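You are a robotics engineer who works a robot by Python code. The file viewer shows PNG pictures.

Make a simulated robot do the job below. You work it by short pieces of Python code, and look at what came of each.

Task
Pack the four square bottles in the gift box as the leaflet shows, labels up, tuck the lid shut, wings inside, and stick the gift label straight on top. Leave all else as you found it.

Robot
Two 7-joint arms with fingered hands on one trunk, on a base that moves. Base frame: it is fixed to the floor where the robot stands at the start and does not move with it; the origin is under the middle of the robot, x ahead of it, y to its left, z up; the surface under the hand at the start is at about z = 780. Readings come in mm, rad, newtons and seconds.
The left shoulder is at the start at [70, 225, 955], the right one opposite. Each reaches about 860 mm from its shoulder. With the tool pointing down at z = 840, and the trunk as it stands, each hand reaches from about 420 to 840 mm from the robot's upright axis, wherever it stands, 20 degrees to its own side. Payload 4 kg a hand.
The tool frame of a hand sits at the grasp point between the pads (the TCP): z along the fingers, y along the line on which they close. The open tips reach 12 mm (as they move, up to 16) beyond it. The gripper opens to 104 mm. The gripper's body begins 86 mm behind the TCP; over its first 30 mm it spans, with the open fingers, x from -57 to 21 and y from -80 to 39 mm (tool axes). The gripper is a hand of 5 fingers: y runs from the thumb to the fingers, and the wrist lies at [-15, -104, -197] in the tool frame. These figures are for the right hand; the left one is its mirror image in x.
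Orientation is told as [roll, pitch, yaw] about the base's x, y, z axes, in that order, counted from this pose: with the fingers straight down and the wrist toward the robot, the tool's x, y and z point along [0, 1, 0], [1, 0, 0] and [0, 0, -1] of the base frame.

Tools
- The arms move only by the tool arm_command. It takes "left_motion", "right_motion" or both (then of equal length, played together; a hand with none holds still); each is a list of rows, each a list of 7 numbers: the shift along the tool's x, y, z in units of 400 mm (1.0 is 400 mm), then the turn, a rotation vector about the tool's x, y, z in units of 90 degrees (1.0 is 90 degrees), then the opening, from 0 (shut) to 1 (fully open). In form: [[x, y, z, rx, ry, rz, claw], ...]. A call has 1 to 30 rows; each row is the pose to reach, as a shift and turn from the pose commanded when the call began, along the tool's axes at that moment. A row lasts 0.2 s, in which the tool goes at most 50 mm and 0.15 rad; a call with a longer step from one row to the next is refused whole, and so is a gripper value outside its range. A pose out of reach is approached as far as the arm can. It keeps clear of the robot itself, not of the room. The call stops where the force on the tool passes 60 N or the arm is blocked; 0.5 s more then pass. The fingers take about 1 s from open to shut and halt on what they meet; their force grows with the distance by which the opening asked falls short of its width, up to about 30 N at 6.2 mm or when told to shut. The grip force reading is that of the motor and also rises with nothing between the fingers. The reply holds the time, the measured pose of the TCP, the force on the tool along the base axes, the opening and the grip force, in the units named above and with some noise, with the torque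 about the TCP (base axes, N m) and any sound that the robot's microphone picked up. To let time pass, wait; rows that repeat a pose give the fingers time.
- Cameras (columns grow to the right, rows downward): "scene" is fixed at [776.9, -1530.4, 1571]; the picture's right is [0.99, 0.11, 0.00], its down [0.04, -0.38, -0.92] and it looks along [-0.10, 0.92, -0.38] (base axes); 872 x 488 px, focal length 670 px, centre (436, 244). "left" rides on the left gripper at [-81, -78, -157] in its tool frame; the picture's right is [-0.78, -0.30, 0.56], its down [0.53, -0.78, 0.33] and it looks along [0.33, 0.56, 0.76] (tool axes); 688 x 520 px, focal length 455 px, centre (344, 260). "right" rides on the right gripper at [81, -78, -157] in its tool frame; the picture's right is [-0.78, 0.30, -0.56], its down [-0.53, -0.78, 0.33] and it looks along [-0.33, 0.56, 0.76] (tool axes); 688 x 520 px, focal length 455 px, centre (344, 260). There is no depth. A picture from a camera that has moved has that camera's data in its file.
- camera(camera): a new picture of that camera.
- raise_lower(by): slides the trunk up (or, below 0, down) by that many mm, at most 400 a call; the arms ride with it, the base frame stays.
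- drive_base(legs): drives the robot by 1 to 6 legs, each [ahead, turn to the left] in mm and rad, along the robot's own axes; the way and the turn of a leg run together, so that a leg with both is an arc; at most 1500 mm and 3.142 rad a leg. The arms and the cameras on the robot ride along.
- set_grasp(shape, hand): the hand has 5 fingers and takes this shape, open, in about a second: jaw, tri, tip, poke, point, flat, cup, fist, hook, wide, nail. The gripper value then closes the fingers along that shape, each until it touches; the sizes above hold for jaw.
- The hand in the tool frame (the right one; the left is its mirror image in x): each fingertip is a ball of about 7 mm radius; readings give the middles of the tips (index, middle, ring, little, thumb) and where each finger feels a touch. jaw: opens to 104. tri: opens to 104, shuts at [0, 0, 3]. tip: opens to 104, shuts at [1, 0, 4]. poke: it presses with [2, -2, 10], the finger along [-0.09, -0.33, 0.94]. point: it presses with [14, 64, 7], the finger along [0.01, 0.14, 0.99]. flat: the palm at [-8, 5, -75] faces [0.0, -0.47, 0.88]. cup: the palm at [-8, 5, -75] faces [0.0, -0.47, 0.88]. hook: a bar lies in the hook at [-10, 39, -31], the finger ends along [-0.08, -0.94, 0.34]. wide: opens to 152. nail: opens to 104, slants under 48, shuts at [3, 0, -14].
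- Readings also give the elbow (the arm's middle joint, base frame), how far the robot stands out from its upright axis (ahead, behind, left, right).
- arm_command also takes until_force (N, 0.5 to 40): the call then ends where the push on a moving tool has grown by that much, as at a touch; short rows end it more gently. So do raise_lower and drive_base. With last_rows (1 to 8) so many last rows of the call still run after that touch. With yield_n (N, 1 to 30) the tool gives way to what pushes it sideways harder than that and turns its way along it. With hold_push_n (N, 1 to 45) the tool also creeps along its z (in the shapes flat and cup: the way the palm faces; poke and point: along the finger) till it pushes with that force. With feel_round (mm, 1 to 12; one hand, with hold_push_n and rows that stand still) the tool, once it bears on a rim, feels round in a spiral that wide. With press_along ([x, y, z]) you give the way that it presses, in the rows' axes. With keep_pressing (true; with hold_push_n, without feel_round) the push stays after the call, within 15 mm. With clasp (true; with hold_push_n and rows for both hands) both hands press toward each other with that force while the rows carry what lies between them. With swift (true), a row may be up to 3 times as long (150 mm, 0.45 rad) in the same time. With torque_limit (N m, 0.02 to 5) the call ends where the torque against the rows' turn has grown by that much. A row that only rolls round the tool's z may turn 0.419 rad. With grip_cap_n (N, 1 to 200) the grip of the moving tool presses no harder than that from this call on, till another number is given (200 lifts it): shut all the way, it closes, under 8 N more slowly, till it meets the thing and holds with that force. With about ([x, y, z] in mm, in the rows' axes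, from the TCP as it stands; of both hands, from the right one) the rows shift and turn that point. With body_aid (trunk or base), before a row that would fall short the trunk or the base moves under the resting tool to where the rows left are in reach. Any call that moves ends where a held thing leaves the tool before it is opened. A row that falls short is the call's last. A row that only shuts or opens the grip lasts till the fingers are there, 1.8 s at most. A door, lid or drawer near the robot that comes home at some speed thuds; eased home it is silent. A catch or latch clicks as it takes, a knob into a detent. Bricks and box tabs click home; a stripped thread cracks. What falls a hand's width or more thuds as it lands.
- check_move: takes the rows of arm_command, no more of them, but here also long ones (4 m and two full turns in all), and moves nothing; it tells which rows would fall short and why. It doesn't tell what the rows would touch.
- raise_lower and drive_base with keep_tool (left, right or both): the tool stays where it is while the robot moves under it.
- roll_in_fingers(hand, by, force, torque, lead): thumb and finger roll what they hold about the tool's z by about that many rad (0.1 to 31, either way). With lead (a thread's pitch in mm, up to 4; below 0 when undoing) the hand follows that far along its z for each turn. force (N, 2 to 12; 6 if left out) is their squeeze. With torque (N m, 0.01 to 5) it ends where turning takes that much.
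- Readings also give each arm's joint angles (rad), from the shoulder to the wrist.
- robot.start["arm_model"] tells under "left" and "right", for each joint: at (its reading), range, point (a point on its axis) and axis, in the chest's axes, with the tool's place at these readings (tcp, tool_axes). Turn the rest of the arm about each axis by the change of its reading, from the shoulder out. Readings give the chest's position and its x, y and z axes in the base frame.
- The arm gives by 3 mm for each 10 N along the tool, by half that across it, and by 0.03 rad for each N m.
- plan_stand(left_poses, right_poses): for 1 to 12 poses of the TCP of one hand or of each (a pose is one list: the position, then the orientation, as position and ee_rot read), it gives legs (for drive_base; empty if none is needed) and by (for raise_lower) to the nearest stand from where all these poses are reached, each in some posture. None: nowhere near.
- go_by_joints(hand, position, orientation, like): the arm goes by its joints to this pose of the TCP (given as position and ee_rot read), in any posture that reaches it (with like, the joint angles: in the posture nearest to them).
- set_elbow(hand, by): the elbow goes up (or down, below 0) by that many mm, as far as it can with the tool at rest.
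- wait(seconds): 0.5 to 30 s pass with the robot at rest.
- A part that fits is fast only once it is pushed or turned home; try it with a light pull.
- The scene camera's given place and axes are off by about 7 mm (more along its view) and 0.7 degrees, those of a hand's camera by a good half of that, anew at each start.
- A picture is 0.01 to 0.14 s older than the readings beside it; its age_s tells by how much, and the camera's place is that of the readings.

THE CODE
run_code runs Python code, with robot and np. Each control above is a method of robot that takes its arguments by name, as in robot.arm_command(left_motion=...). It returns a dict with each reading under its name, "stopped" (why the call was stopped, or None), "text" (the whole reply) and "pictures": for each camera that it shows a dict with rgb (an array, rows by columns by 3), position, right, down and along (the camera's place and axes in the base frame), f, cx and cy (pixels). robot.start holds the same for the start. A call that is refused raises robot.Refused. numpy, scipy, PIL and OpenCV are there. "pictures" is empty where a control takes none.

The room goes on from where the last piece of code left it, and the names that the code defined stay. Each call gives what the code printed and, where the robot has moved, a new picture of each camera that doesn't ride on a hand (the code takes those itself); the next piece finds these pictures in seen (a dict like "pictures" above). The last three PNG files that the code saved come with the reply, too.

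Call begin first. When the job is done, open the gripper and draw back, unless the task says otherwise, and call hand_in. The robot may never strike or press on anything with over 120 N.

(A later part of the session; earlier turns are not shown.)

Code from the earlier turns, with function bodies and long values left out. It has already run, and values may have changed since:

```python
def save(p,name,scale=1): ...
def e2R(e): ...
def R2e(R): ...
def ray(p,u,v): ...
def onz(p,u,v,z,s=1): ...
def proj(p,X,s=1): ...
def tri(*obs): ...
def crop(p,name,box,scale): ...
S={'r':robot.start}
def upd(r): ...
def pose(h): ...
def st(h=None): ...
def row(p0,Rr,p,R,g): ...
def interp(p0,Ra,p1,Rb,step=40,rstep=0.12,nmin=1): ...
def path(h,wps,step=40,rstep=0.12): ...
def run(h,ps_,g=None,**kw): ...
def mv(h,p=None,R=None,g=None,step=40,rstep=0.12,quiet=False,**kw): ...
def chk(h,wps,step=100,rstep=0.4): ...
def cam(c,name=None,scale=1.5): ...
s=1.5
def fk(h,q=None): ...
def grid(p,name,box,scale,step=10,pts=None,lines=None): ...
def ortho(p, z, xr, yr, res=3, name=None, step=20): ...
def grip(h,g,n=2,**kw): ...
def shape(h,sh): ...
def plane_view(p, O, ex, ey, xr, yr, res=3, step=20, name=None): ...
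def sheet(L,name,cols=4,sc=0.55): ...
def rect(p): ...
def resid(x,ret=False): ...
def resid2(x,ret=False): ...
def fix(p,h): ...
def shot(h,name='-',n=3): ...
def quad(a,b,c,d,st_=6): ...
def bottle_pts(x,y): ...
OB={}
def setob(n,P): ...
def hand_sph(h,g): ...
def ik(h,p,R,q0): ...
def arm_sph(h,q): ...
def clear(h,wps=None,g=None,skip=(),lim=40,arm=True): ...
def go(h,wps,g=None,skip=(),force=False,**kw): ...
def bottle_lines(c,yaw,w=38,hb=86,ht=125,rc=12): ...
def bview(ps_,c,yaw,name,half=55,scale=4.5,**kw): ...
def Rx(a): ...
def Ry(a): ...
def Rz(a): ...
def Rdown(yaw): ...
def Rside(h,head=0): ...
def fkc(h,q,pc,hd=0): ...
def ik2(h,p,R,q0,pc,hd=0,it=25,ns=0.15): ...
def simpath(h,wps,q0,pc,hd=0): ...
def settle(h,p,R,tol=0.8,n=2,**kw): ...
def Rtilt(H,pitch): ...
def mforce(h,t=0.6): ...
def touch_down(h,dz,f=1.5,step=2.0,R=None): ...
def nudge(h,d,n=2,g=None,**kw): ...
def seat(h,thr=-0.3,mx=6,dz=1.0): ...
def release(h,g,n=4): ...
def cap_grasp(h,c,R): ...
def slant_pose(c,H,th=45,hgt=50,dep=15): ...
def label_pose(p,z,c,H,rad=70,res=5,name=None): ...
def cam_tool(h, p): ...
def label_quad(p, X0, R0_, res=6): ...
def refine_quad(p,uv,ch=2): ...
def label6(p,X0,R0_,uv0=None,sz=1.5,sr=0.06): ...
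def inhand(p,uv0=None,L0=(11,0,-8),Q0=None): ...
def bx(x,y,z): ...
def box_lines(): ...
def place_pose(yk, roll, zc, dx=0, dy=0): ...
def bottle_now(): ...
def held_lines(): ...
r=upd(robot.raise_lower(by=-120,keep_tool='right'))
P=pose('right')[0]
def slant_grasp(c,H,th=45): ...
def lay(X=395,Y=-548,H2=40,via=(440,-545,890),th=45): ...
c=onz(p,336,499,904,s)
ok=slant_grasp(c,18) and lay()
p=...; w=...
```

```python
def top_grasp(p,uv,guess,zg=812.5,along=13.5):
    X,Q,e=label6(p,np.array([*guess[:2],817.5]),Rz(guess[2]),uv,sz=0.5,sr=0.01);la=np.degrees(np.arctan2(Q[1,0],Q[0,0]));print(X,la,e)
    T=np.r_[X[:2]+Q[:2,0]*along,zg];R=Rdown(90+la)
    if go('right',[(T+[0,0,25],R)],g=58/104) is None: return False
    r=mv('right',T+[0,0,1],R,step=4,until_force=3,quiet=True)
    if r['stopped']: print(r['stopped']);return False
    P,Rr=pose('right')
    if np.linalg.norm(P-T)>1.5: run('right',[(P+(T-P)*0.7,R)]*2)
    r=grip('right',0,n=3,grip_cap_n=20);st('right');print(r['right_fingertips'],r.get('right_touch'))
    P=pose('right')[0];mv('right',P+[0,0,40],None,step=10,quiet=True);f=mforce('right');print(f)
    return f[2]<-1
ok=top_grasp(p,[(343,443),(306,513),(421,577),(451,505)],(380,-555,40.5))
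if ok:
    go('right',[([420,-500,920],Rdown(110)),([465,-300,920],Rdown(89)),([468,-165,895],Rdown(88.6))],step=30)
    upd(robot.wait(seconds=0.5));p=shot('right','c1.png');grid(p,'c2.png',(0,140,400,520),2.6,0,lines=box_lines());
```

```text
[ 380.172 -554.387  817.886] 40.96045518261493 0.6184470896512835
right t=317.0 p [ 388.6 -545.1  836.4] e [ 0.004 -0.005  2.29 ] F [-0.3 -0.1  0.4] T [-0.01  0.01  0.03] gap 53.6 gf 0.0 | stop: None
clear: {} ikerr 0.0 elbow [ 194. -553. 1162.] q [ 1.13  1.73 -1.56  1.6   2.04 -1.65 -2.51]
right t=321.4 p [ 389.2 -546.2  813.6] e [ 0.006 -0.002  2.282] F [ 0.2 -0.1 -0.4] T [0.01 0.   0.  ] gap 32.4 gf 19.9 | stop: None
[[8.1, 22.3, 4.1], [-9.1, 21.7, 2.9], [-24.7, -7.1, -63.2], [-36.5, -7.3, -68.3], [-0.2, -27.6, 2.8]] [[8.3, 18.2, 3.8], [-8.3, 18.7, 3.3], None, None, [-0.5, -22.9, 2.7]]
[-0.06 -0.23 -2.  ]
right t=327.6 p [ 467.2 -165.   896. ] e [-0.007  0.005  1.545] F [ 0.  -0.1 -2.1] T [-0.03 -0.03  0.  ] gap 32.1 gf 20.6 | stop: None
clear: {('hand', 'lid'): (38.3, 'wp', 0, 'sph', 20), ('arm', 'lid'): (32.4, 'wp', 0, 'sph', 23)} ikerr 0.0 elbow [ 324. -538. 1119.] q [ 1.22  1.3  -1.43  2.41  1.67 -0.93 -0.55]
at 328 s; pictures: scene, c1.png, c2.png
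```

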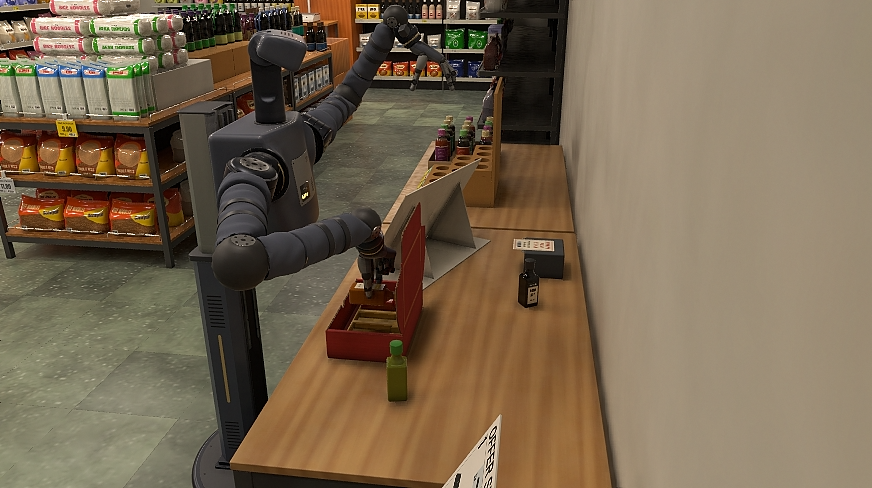

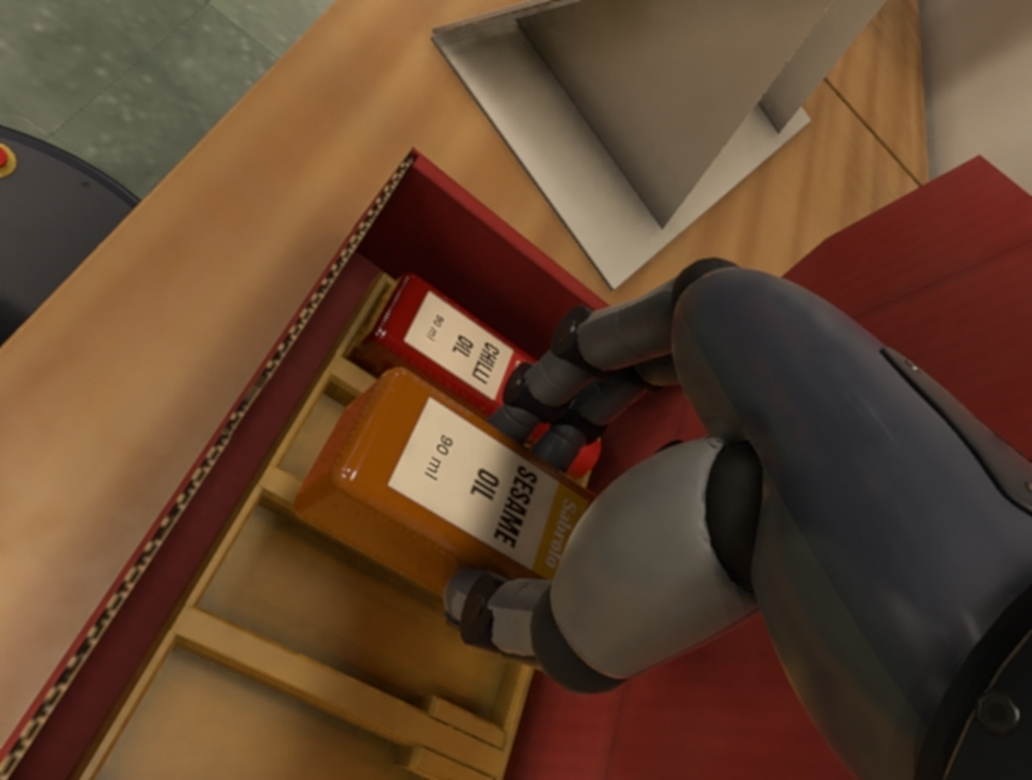

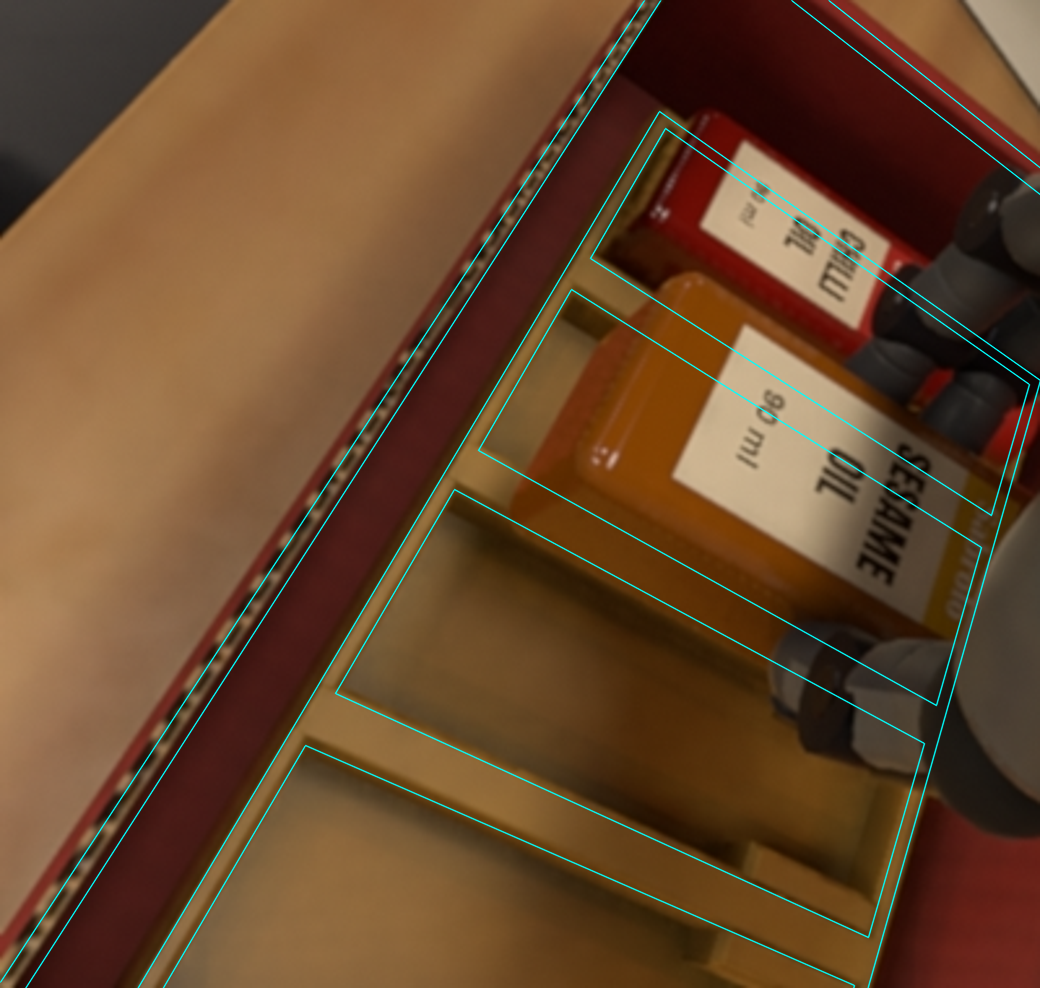

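```python
Lt,Qt=inhand(p,[(428,398),(388,484),(535,570),(561,485)],L0=(12.5,-2,-4.5))
def insert(yk,roll,dy,dx=-0.7):
    T,R=place_pose(yk,roll,830,dx=dx,dy=dy)
    r=go('right',[(T+[0,0,35],R),(T,R)],step=10,until_force=2);bottle_now()
    if r is None or r['stopped']: return False
    T1,R=place_pose(yk,roll,801,dx=dx,dy=dy)
    P=pose('right')[0];Tm=np.r_[T1[:2],P[2]-3]
    r=run('right',path('right',[(Tm,R),(T1,R)],2),until_force=1.5);st('right');v=bottle_now();print(mforce('right'));return v
v=insert(27.5,5,-1.5)
p=shot('right','c1.png')
```

```text
in hand: label centre [13.243 -0.585 -4.055] rot(deg; roll,pitch,yaw) [-0.831 -0.445 -0.635] err 0.19
right t=331.3 p [ 468.  -133.8  843.2] e [ 0.006 -0.103  1.558] F [-1.1  0.1 -1.5] T [-0.02  0.01  0.03] gap 31.4 gf 19.9 | stop: None
clear: {('hand', 'lid'): (33.1, 'wp', 0, 'sph', 23), ('arm', 'lid'): (25.3, 'wp', 0, 'sph', 23)} ikerr 0.0 elbow [ 343. -526. 1092.] q [ 1.13  1.22 -1.56  2.33  1.61 -0.73 -0.63]
bottle mid in box [ -2.3  26.8 828.8] rot [ 5.1 -0.   0. ]
right t=334.2 p [ 471.6 -134.8  825.5] e [ 0.006 -0.103  1.558] F [ 0.4  0.6 -2.1] T [-0.02 -0.01  0.01] gap 31.2 gf 20.1 | stop: stopped in row 12 (right hand): the force on the tool changed by as much as was asked; the commanded pose now lies on the row's line, as far along as the tool got
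bottle mid in box [  1.3  25.9 811.1] rot [ 5.1 -0.   0. ]
[ 0.29  0.16 -1.97]
at 335 s; pictures: scene, c1.png
```

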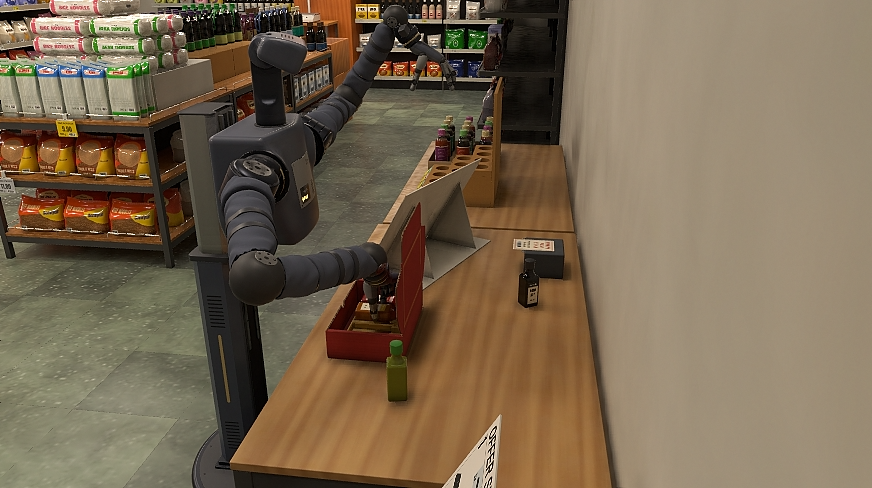

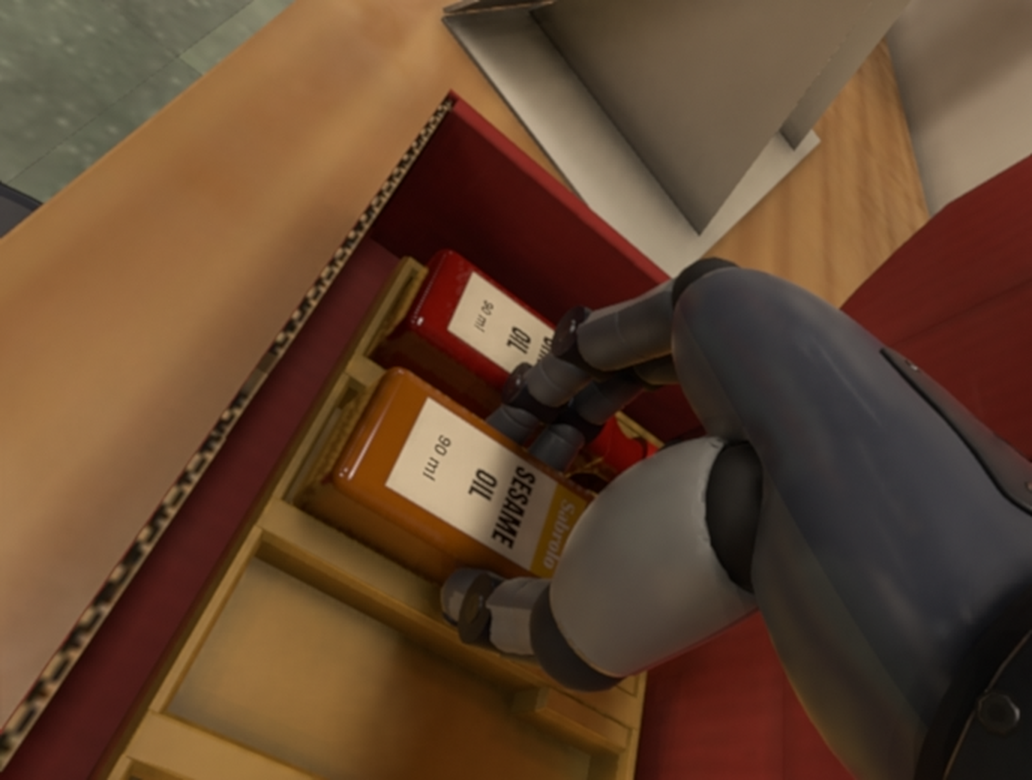

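```python
nudge('right',[-2.5,0,0.5]);bottle_now()
touch_down('right',8,step=1);bottle_now();seat('right');bottle_now()
p=shot('right','c1.png')
```

```text
bottle mid in box [ -1.1  24.7 812.6] rot [ 5.2 -0.   0. ]
right t=337.8 p [ 468.4 -135.3  821.9] e [ 0.006 -0.105  1.558] F [ 0.4 -0.2 -1.7] T [ 0.02 -0.01 -0.01] gap 31.2 gf 19.8 | stop: stopped in row 6 (right hand): the force on the tool changed by as much as was asked; the commanded pose now lies on the row's line, as far along as the tool got
bottle mid in box [ -1.9  25.4 807.5] rot [ 5.2 -0.   0. ]
seat 2 [-0.29 -1.33  2.3 ] [ 468.3 -135.7  822.6]
bottle mid in box [ -2.   25.  808.2] rot [ 5.5 -0.  -0. ]
at 340 s; pictures: scene, c1.png
```

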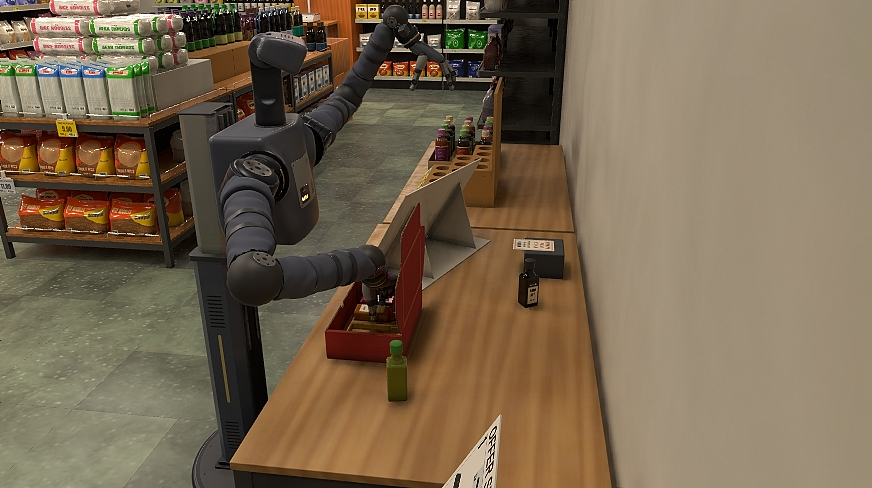

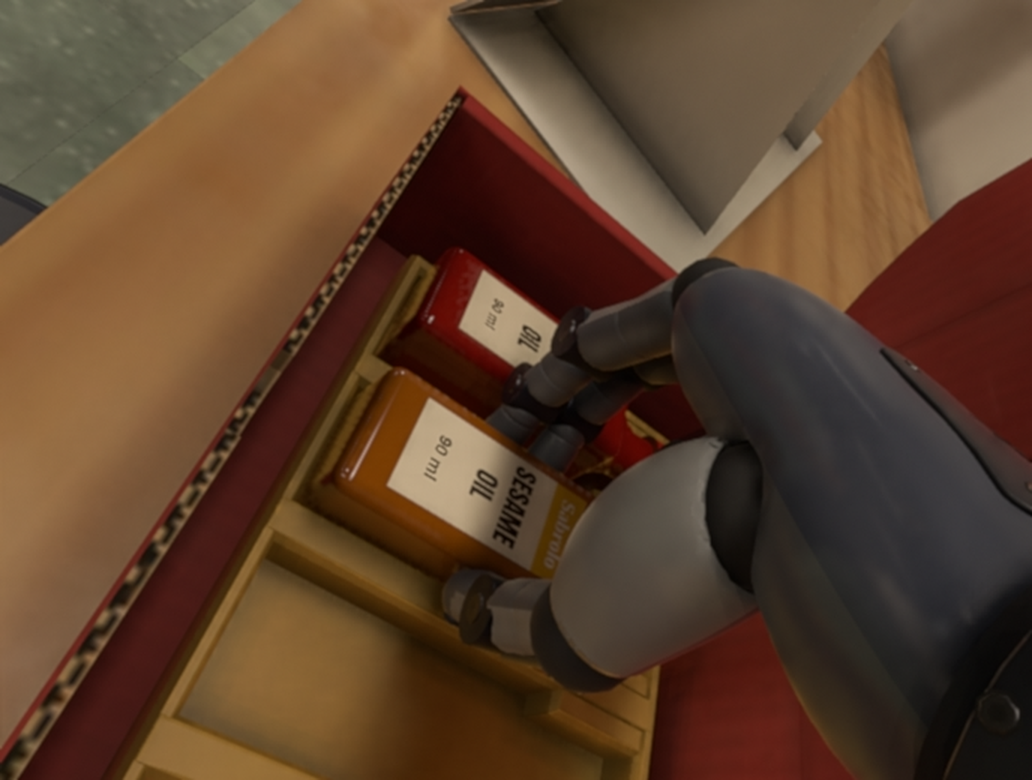

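```python
r=grip('right',40/104,n=2);st('right');print(r['right_fingertips'],r.get('right_touch'))
P,R=pose('right')
r=mv('right',P+[0,-1,25],None,step=5);print(mforce('right'))
go('right',[([460,-200,920],Rdown(89))])
upd(robot.wait(seconds=0.5));p=shot('right');grid(p,'c1.png',(60,120,460,520),2.6,0,lines=box_lines())
c=np.array([564.5,-415.3]);H=10.5
T,R=slant_pose(c,H)
w=[([450,-400,980],Rdown(80)),([500,-520,990],Rdown(20)),([500,-500,980],Rdown(-40)),([490,-440,950],Rtilt(H,-25)),(T-R[:,2]*80,R),(T,R)]
print(chk('right',w,rstep=0.2).split('\n')[0]);clear('right',w,g=75,lim=60,skip=['green'])
```

```text
right t=341.7 p [ 468.4 -135.7  823.1] e [ 0.005 -0.111  1.557] F [ 0.  -1.4  0.8] T [ 0.05 -0.01  0.01] gap 40.8 gf 0.1 | stop: None
[[8.6, 26.0, 3.6], [-8.2, 25.7, 2.3], [-25.2, -5.3, -64.7], [-37.2, -5.9, -70.2], [0.2, -30.9, 3.1]] [None, [-8.3, 34.4, 2.7], None, None, None]
right t=343.4 p [ 467.3 -136.2  845.1] e [ 0.007 -0.104  1.556] F [-1.  -0.2  0. ] T [0.02 0.01 0.  ] gap 40.3 gf 0.0 | stop: None
[-0.22 -0.01  0.05]
right t=345.1 p [ 460.3 -200.   922.3] e [0.003 0.    1.556] F [ 0.1 -0.7  0.5] T [ 0.03 -0.03 -0.02] gap 40.2 gf 0.0 | stop: None
clear: {} ikerr 0.0 elbow [ 281. -551. 1134.] q [ 1.28  1.44 -1.38  2.42  1.87 -1.01 -0.71]
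right hand would fall short: row 19, 20, 21, 22, 23 (row 19: joint 4 at its end (1 is at the shoulder); short by 16.0 mm and 0.175 rad; another posture of the arm reaches the last pose; with body_aid the robot looks for a place from which the rows are in reach)
clear: {('hand', 'lid'): (36.4, 'wp', 37, 'sph', 16), ('hand', 'table'): (36.8, 'wp', 37, 'sph', 4), ('hand', 'walls'): (56.3, 'wp', 37, 'sph', 16)} ikerr 35.2 elbow [ 221. -556. 1131.] q [ 1.78  1.62 -2.57  2.38 -0.07 -1.28  3.  ]
at 346 s; pictures: scene, c1.png
```

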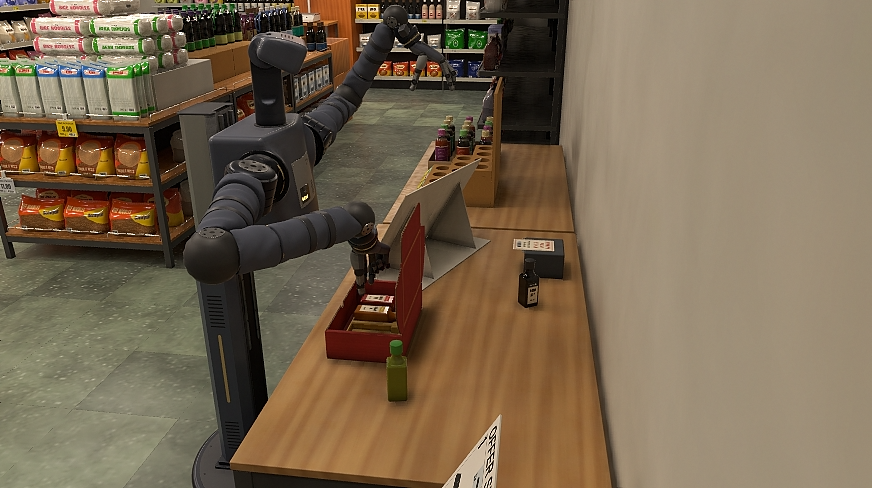

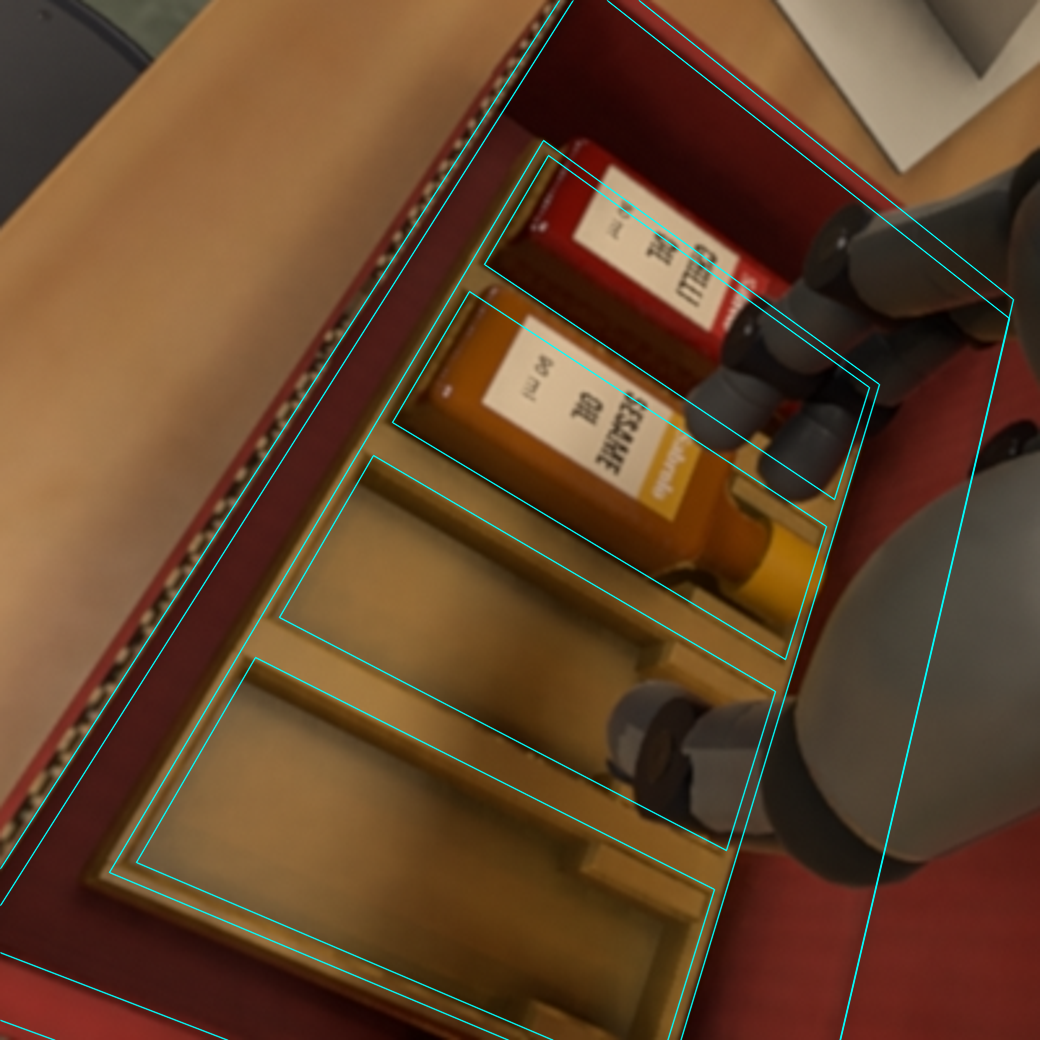

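```python
w=[([450,-400,980],Rdown(80)),([500,-500,990],Rdown(30)),([564.5,-415.3,945],Rdown(10))]
print(chk('right',w+[([564.5,-415.3,897],Rdown(10))],rstep=0.2).split('\n')[0]);clear('right',w+[([564.5,-415.3,897],Rdown(10))],g=54,lim=60,skip=['green'])
go('right',w,g=54/104,skip=['green'])
upd(robot.wait(seconds=0.5));p=shot('right','c1.png')
```

```text
every row is in reach
clear: {('hand', 'lid'): (43.1, 'wp', 3, 'sph', 11)} ikerr 0.0 elbow [ 182. -553. 1172.] q [ 1.11  1.77 -1.37  2.17  1.27 -0.7   0.38]
right t=349.4 p [ 565.9 -414.1  941.6] e [ 0.    -0.005  0.179] F [ 1.1  0.4 -0.1] T [-0.02  0.01  0.  ] gap 51.2 gf 0.1 | stop: None
clear: {} ikerr 0.0 elbow [ 174. -550. 1180.] q [ 1.13  1.8  -1.25  2.19  1.4  -0.8   0.32]
at 350 s; pictures: scene, c1.png
```

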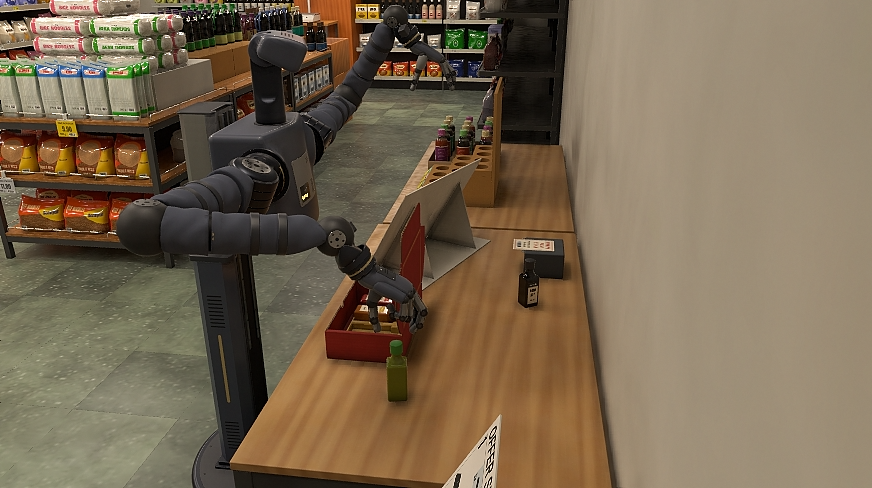

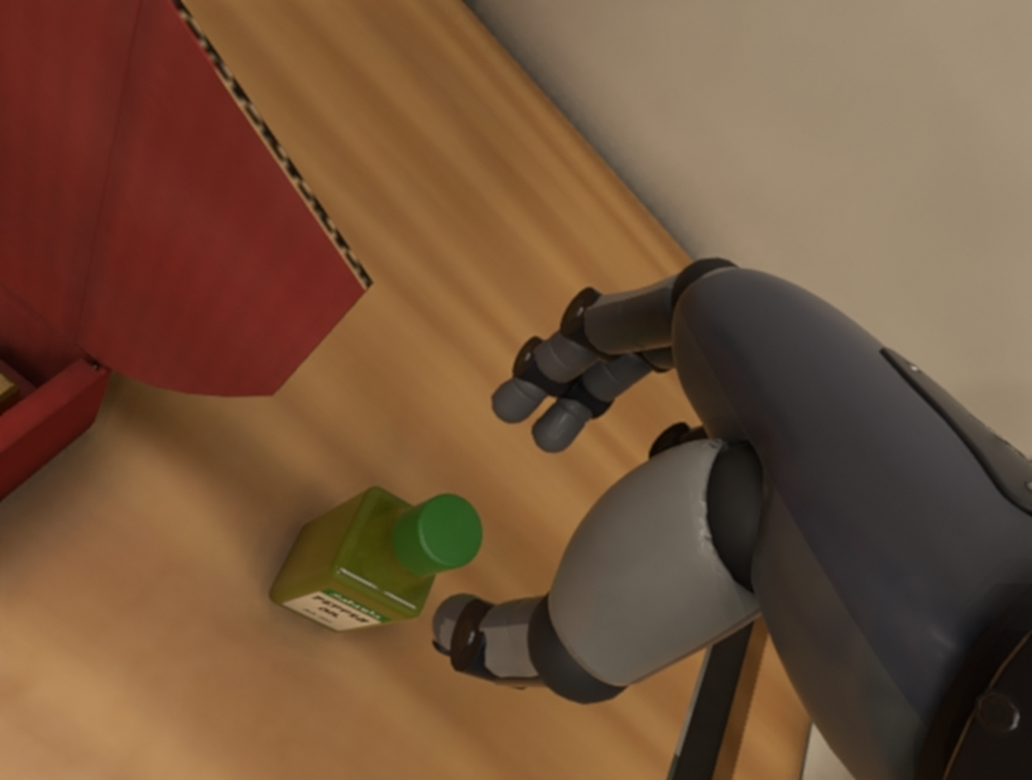

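```python
c=onz(p,451,531,904,s);print(c)
del OB['green']
def stage(yaw):
    go('right',[([500,-533,925],Rdown(yaw)),([500,-533,908],Rdown(yaw))],step=20,rstep=0.1);print(mforce('right'),S['r']['right_fingertips'])
    touch_down('right',20);seat('right');release('right',60/104)
    P=pose('right')[0]
    go('right',[(P+[0,0,45],None),([470,-545,965],Rtilt(40,-8)),([445,-550,955],Rtilt(20,-20))],g=75/104)
    upd(robot.wait(seconds=0.5));p=shot('right','c1.png')
    ortho(p,864,(450,550),(-585,-485),5,'c2.png',10);return p
if cap_grasp('right',c+Rdown(10)[:,1]*1.5,Rdown(10)):
    P=pose('right')[0];mv('right',P+[0,0,28],None,step=10);print(mforce('right'))
    p=stage(19)
```

```text
[ 567.052 -415.482  904.   ]
right t=356.0 p [ 569.7 -413.7  894.3] e [-0.001 -0.003  0.176] F [-0.6 -0.5  0.3] T [ 0.   -0.03  0.  ] gap 16.8 gf 10.4 | stop: None
[[8.6, 11.9, 3.5], [-8.7, 14.3, 4.3], [-25.2, -5.7, -64.0], [-36.3, -6.7, -68.4], [-0.1, -18.8, 2.9]] [[5.2, 7.7, 3.5], [-7.7, 8.8, 3.9], None, None, [-0.9, -13.8, 2.7]]
right t=357.1 p [ 569.4 -414.3  924.1] e [-0.001 -0.003  0.176] F [ 0.   0.3 -2.4] T [0.02 0.02 0.  ] gap 15.9 gf 14.7 | stop: None
[ 0.25  0.25 -2.22]
right t=359.6 p [ 502.3 -533.7  909.7] e [ 0.002 -0.002  0.335] F [ 0.   0.4 -1.2] T [0.01 0.   0.  ] gap 15.6 gf 15.0 | stop: None
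clear: {} ikerr 0.0 elbow [ 113. -533. 1190.] q [ 1.21  2.   -1.48  1.9   2.03 -0.73 -0.65]
[ 0.01 -0.29 -1.97] [[8.4, 10.3, 4.1], [-8.1, 13.0, 3.5], [-24.8, -4.5, -66.2], [-37.1, -5.1, -69.5], [-1.4, -19.2, 3.0]]
right t=362.4 p [ 500.2 -534.4  895.8] e [0.002 0.    0.333] F [-0.5  0.8 -1.5] T [0. 0. 0.] gap 15.5 gf 15.4 | stop: stopped in row 8 (right hand): the force on the tool changed by as much as was asked; the commanded pose now lies on the row's line, as far along as the tool got
seat 2 [ 0.64 -0.19  1.23] [ 499.5 -531.8  894.5]
right t=371.7 p [ 444.9 -551.   956.6] e [ 0.346 -0.002 -1.223] F [-0.2  0.2 -0.4] T [-0.01 -0.03  0.02] gap 76.2 gf 0.0 | stop: None
clear: {} ikerr 0.0 elbow [  40. -485. 1239.] q [ 1.12  2.3  -1.42  2.37  0.91 -0.87  1.82]
at 372 s; pictures: scene, c1.png, c2.png
```

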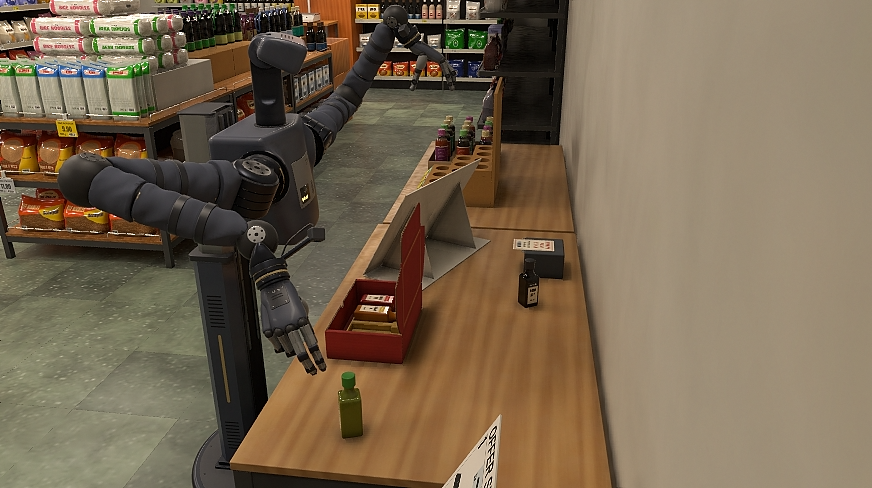

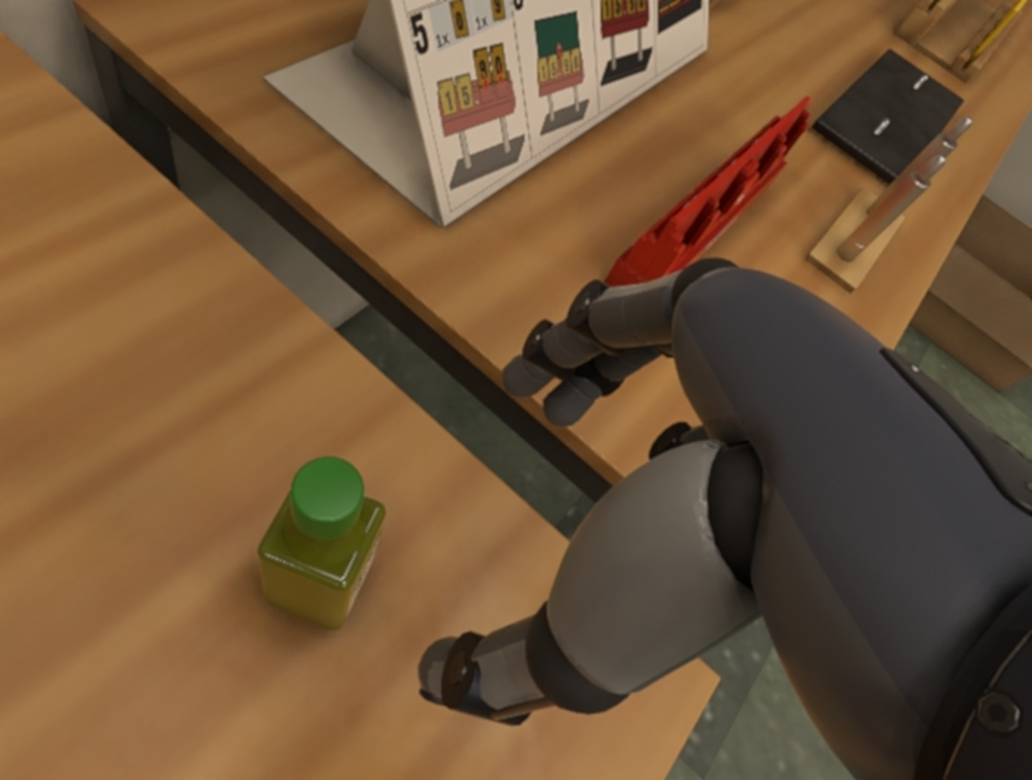

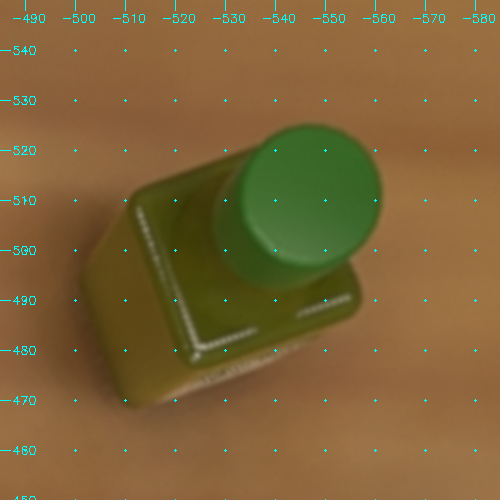

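```python
c=onz(p,329,489,904,s);print(c)
ok=slant_grasp(c,20.5) and lay(X=405,Y=-545,H2=35)
print(ok)
if ok:
    w=[([500,-540,970],Rdown(-20)),([500,-540,970],Rdown(60)),([470,-530,950],Rdown(125)),([405,-545,880],Rdown(125))]
    go('right',w)
    upd(robot.wait(seconds=0.5));p=shot('right','c1.png')
```

```text
[ 500.142 -535.17   904.   ]
right t=373.4 p [ 441.6 -556.8  889.1] e [ 0.787  0.004 -1.212] F [-0.5 -0.3  0.5] T [ 0.03 -0.02  0.02] gap 76.2 gf 0.0 | stop: None
clear: {} ikerr 0.0 elbow [ -16. -454. 1137.] q [ 1.58  2.43 -2.06  2.23  0.43 -0.36  2.01]
right t=378.9 p [ 494.6 -536.5  831.7] e [ 0.787  0.002 -1.215] F [ 0.2 -0.1  0.1] T [-0.04  0.02 -0.03] gap 31.5 gf 20.1 | stop: None
[[8.7, 23.3, 4.7], [-8.8, 23.0, 4.1], [-24.9, -7.3, -63.5], [-35.9, -8.0, -67.8], [-1.1, -25.6, 2.6]] [[8.4, 17.6, 4.2], [-9.5, 18.5, 4.9], None, None, [-0.9, -22.2, 3.1]]
[-0.03  0.   -1.7 ]
right t=385.2 p [ 404.2 -545.1  818.5] e [-0.784 -0.002 -0.96 ] F [ 0.5  0.8 -2.4] T [-0.01  0.   -0.01] gap 31.7 gf 19.7 | stop: None
clear: {('hand', 'table'): (22.8, 'wp', 0, 'sph', 0)} ikerr 0.0 elbow [ 245. -554. 1130.] q [ 0.97  1.54 -1.65  2.18  0.57 -1.85  1.52]
[ 0.12 -0.16 -2.04]
right t=388.0 p [ 404.4 -545.9  804.4] e [-0.784 -0.001 -0.958] F [ 0.8 -0.1 -1.6] T [ 0.01  0.01 -0.03] gap 31.4 gf 20.1 | stop: stopped in row 8 (right hand): the force on the tool changed by as much as was asked; the commanded pose now lies on the row's line, as far along as the tool got
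seat 2 [ 0.09 -0.92  2.49] [ 405.1 -544.6  805.4]
right t=395.8 p [ 407.8 -535.6  898.1] e [ 0.003 -0.002 -0.965] F [ 0.6 -0.3  0. ] T [ 0.    0.01 -0.02] gap 69.3 gf 0.0 | stop: None
clear: {} ikerr 0.0 elbow [  52. -501. 1214.] q [ 1.19  2.22 -1.6   2.41  0.77 -1.03  1.51]
True
NOT MOVED: right hand would fall short: row 9, 10 (row 9: joint 2, 5, 7 at its end (1 is at the shoulder); short by 2.0 mm and 0.489 rad; another posture of the arm reaches the last pose; with body_aid the robot looks for a place from which the rows are in reach)
at 396 s; pictures: scene, c1.png
```

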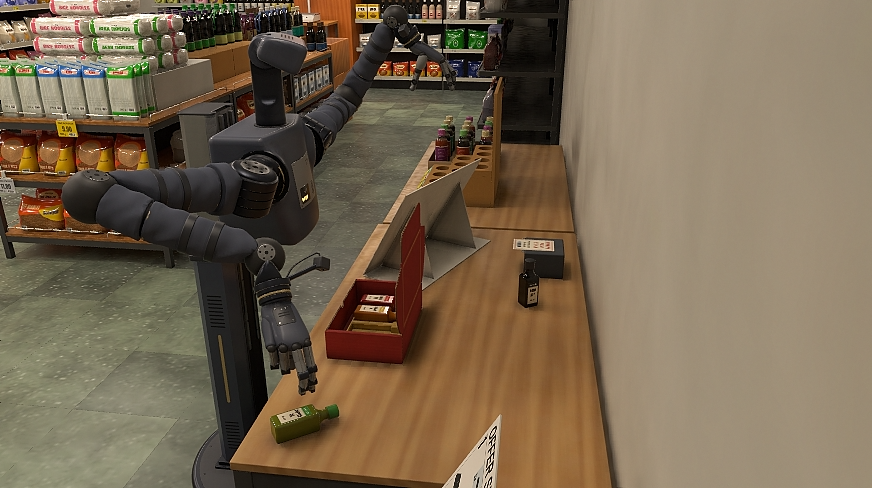

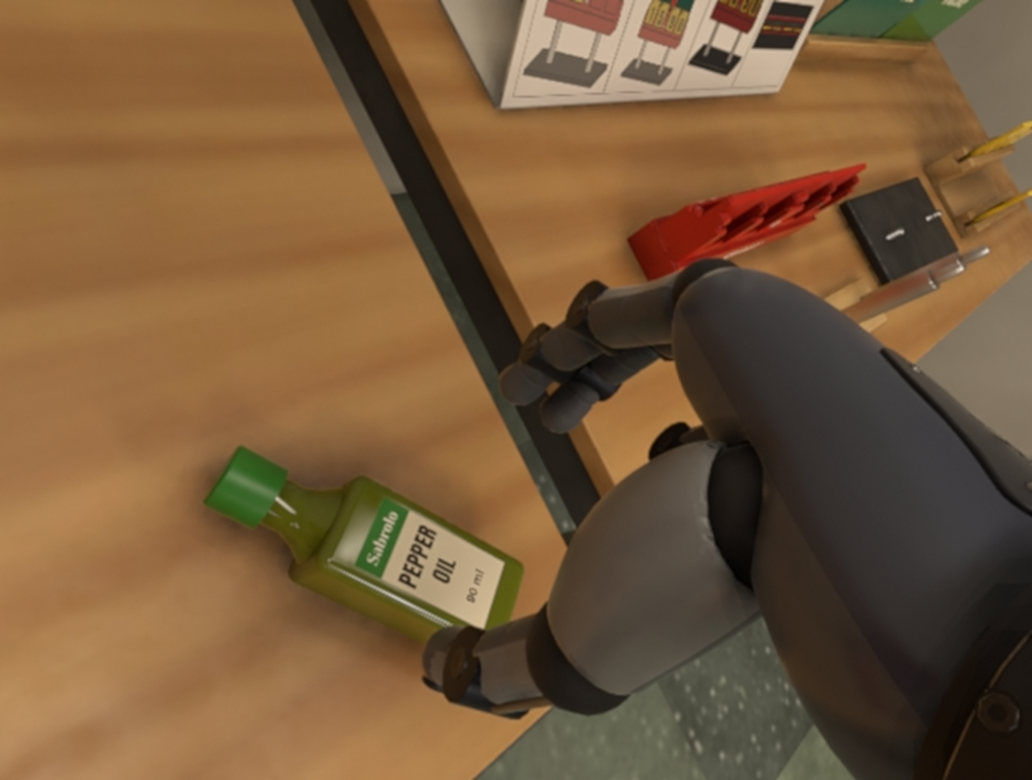

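```python
def turn_round(X,Y,yaw):
    go('right',[([530,-545,990],Rdown(-20))])
    return go('right',[([530,-545,990],Rdown(60)),([470,-530,950],Rdown(yaw)),([X,Y,880],Rdown(yaw))])
turn_round(405,-545,125)
upd(robot.wait(seconds=0.5));p=shot('right','c1.png')
```

```text
right t=398.0 p [ 532.1 -542.8  989.3] e [ 0.001 -0.002 -0.346] F [ 1.3 -1.  -0.7] T [-0.02  0.   -0.01] gap 69.3 gf 0.1 | stop: None
clear: {} ikerr 0.0 elbow [ 119. -534. 1204.] q [ 1.15  1.99 -1.16  2.06  1.4  -0.94  0.57]
right t=403.6 p [ 405.4 -547.2  881.8] e [0.001 0.002 2.18 ] F [ 0.4  0.2 -0.4] T [ 0.    0.01 -0.02] gap 69.3 gf 0.0 | stop: None
clear: {} ikerr 0.0 elbow [ 186. -553. 1165.] q [ 1.11  1.76 -1.4   1.59  2.1  -1.75 -2.38]
at 404 s; pictures: scene, c1.png
```

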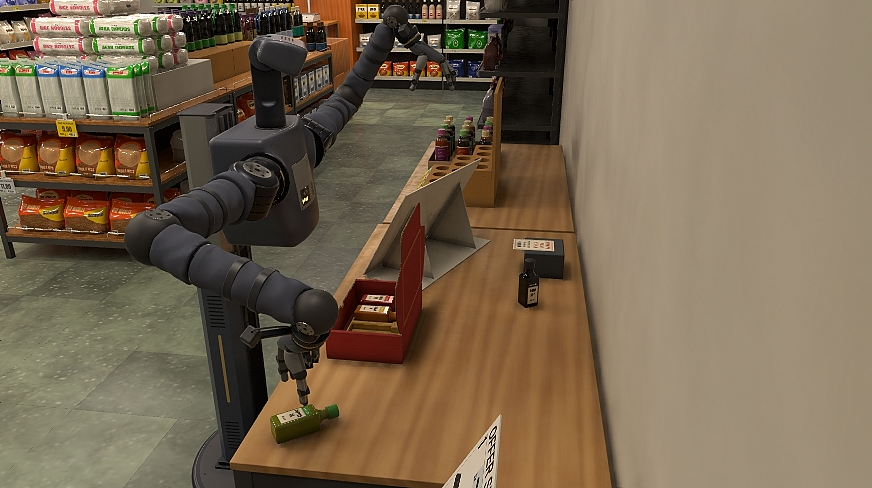

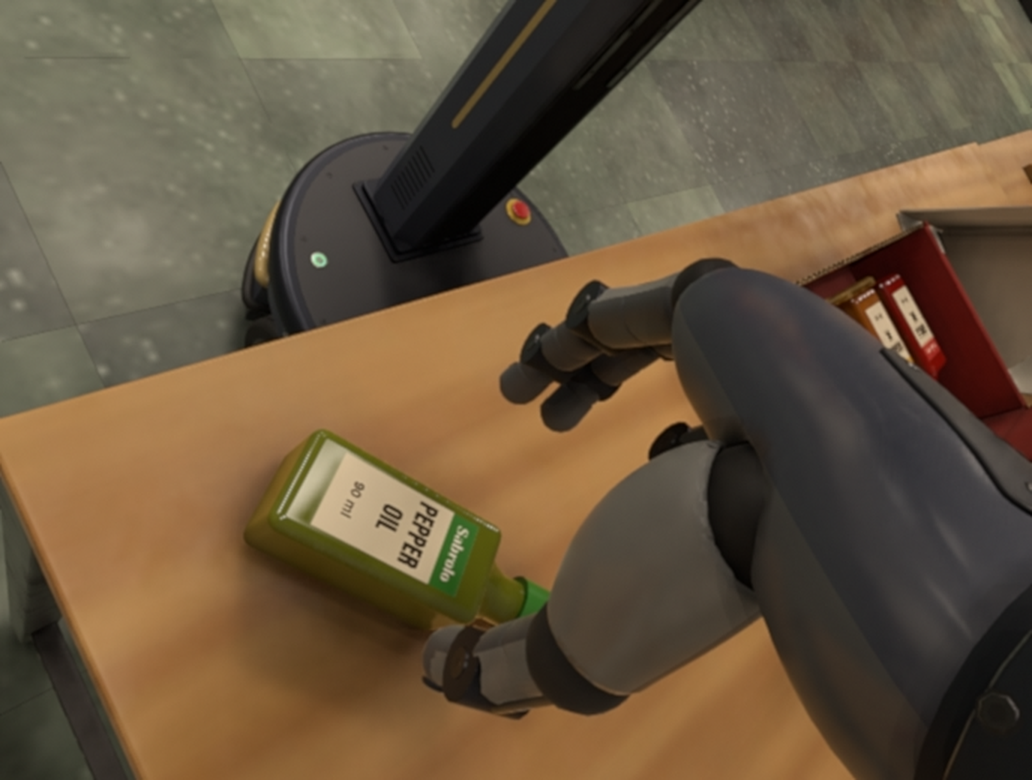

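```python
_rq=refine_quad
def refine_quad(p,uv,ch=None): return _rq(p,uv,CH)
CH=0
ok=top_grasp(p,[(347,451),(310,523),(428,584),(456,513)],(392,-555,35))
CH=2
if ok:
    go('right',[([420,-500,920],Rdown(110)),([465,-330,920],Rdown(89)),([466,-215,895],Rdown(88.6))],step=30)
    upd(robot.wait(seconds=0.5));p=shot('right','c1.png');grid(p,'c2.png',(0,140,400,520),2.6,0,lines=box_lines());
```

```text
[ 391.274 -551.395  817.32 ] 35.73375824892992 0.19552695389353403
right t=405.6 p [ 398.8 -542.6  835.3] e [0.    0.    2.195] F [ 0.3 -0.6  0.2] T [-0.03  0.    0.01] gap 57.4 gf 0.1 | stop: None
clear: {} ikerr 0.0 elbow [ 196. -554. 1160.] q [ 1.05  1.72 -1.48  1.58  2.09 -1.63 -2.44]
right t=409.7 p [ 402.1 -543.4  813. ] e [0.002 0.    2.196] F [-1.1 -0.1 -0.5] T [-0.01  0.   -0.01] gap 31.8 gf 19.9 | stop: None
[[8.1, 23.1, 4.0], [-7.9, 22.8, 4.2], [-24.6, -7.6, -63.1], [-36.8, -6.6, -67.8], [-0.4, -26.0, 2.9]] [[8.4, 19.1, 4.4], [-7.6, 19.0, 3.9], None, None, [-0.7, -20.9, 3.0]]
[-0.15 -0.06 -1.77]
right t=414.6 p [ 469.2 -214.2  893. ] e [0.004 0.    1.545] F [ 0.1  0.3 -2.4] T [-0.03  0.01  0.01] gap 31.4 gf 20.2 | stop: None
clear: {('hand', 'lid'): (34.1, 'wp', 0, 'sph', 20), ('arm', 'lid'): (33.8, 'wp', 0, 'sph', 23)} ikerr 0.0 elbow [ 277. -550. 1121.] q [ 1.08  1.45 -1.27  2.36  1.85 -0.99 -0.79]
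at 415 s; pictures: scene, c1.png, c2.png
```

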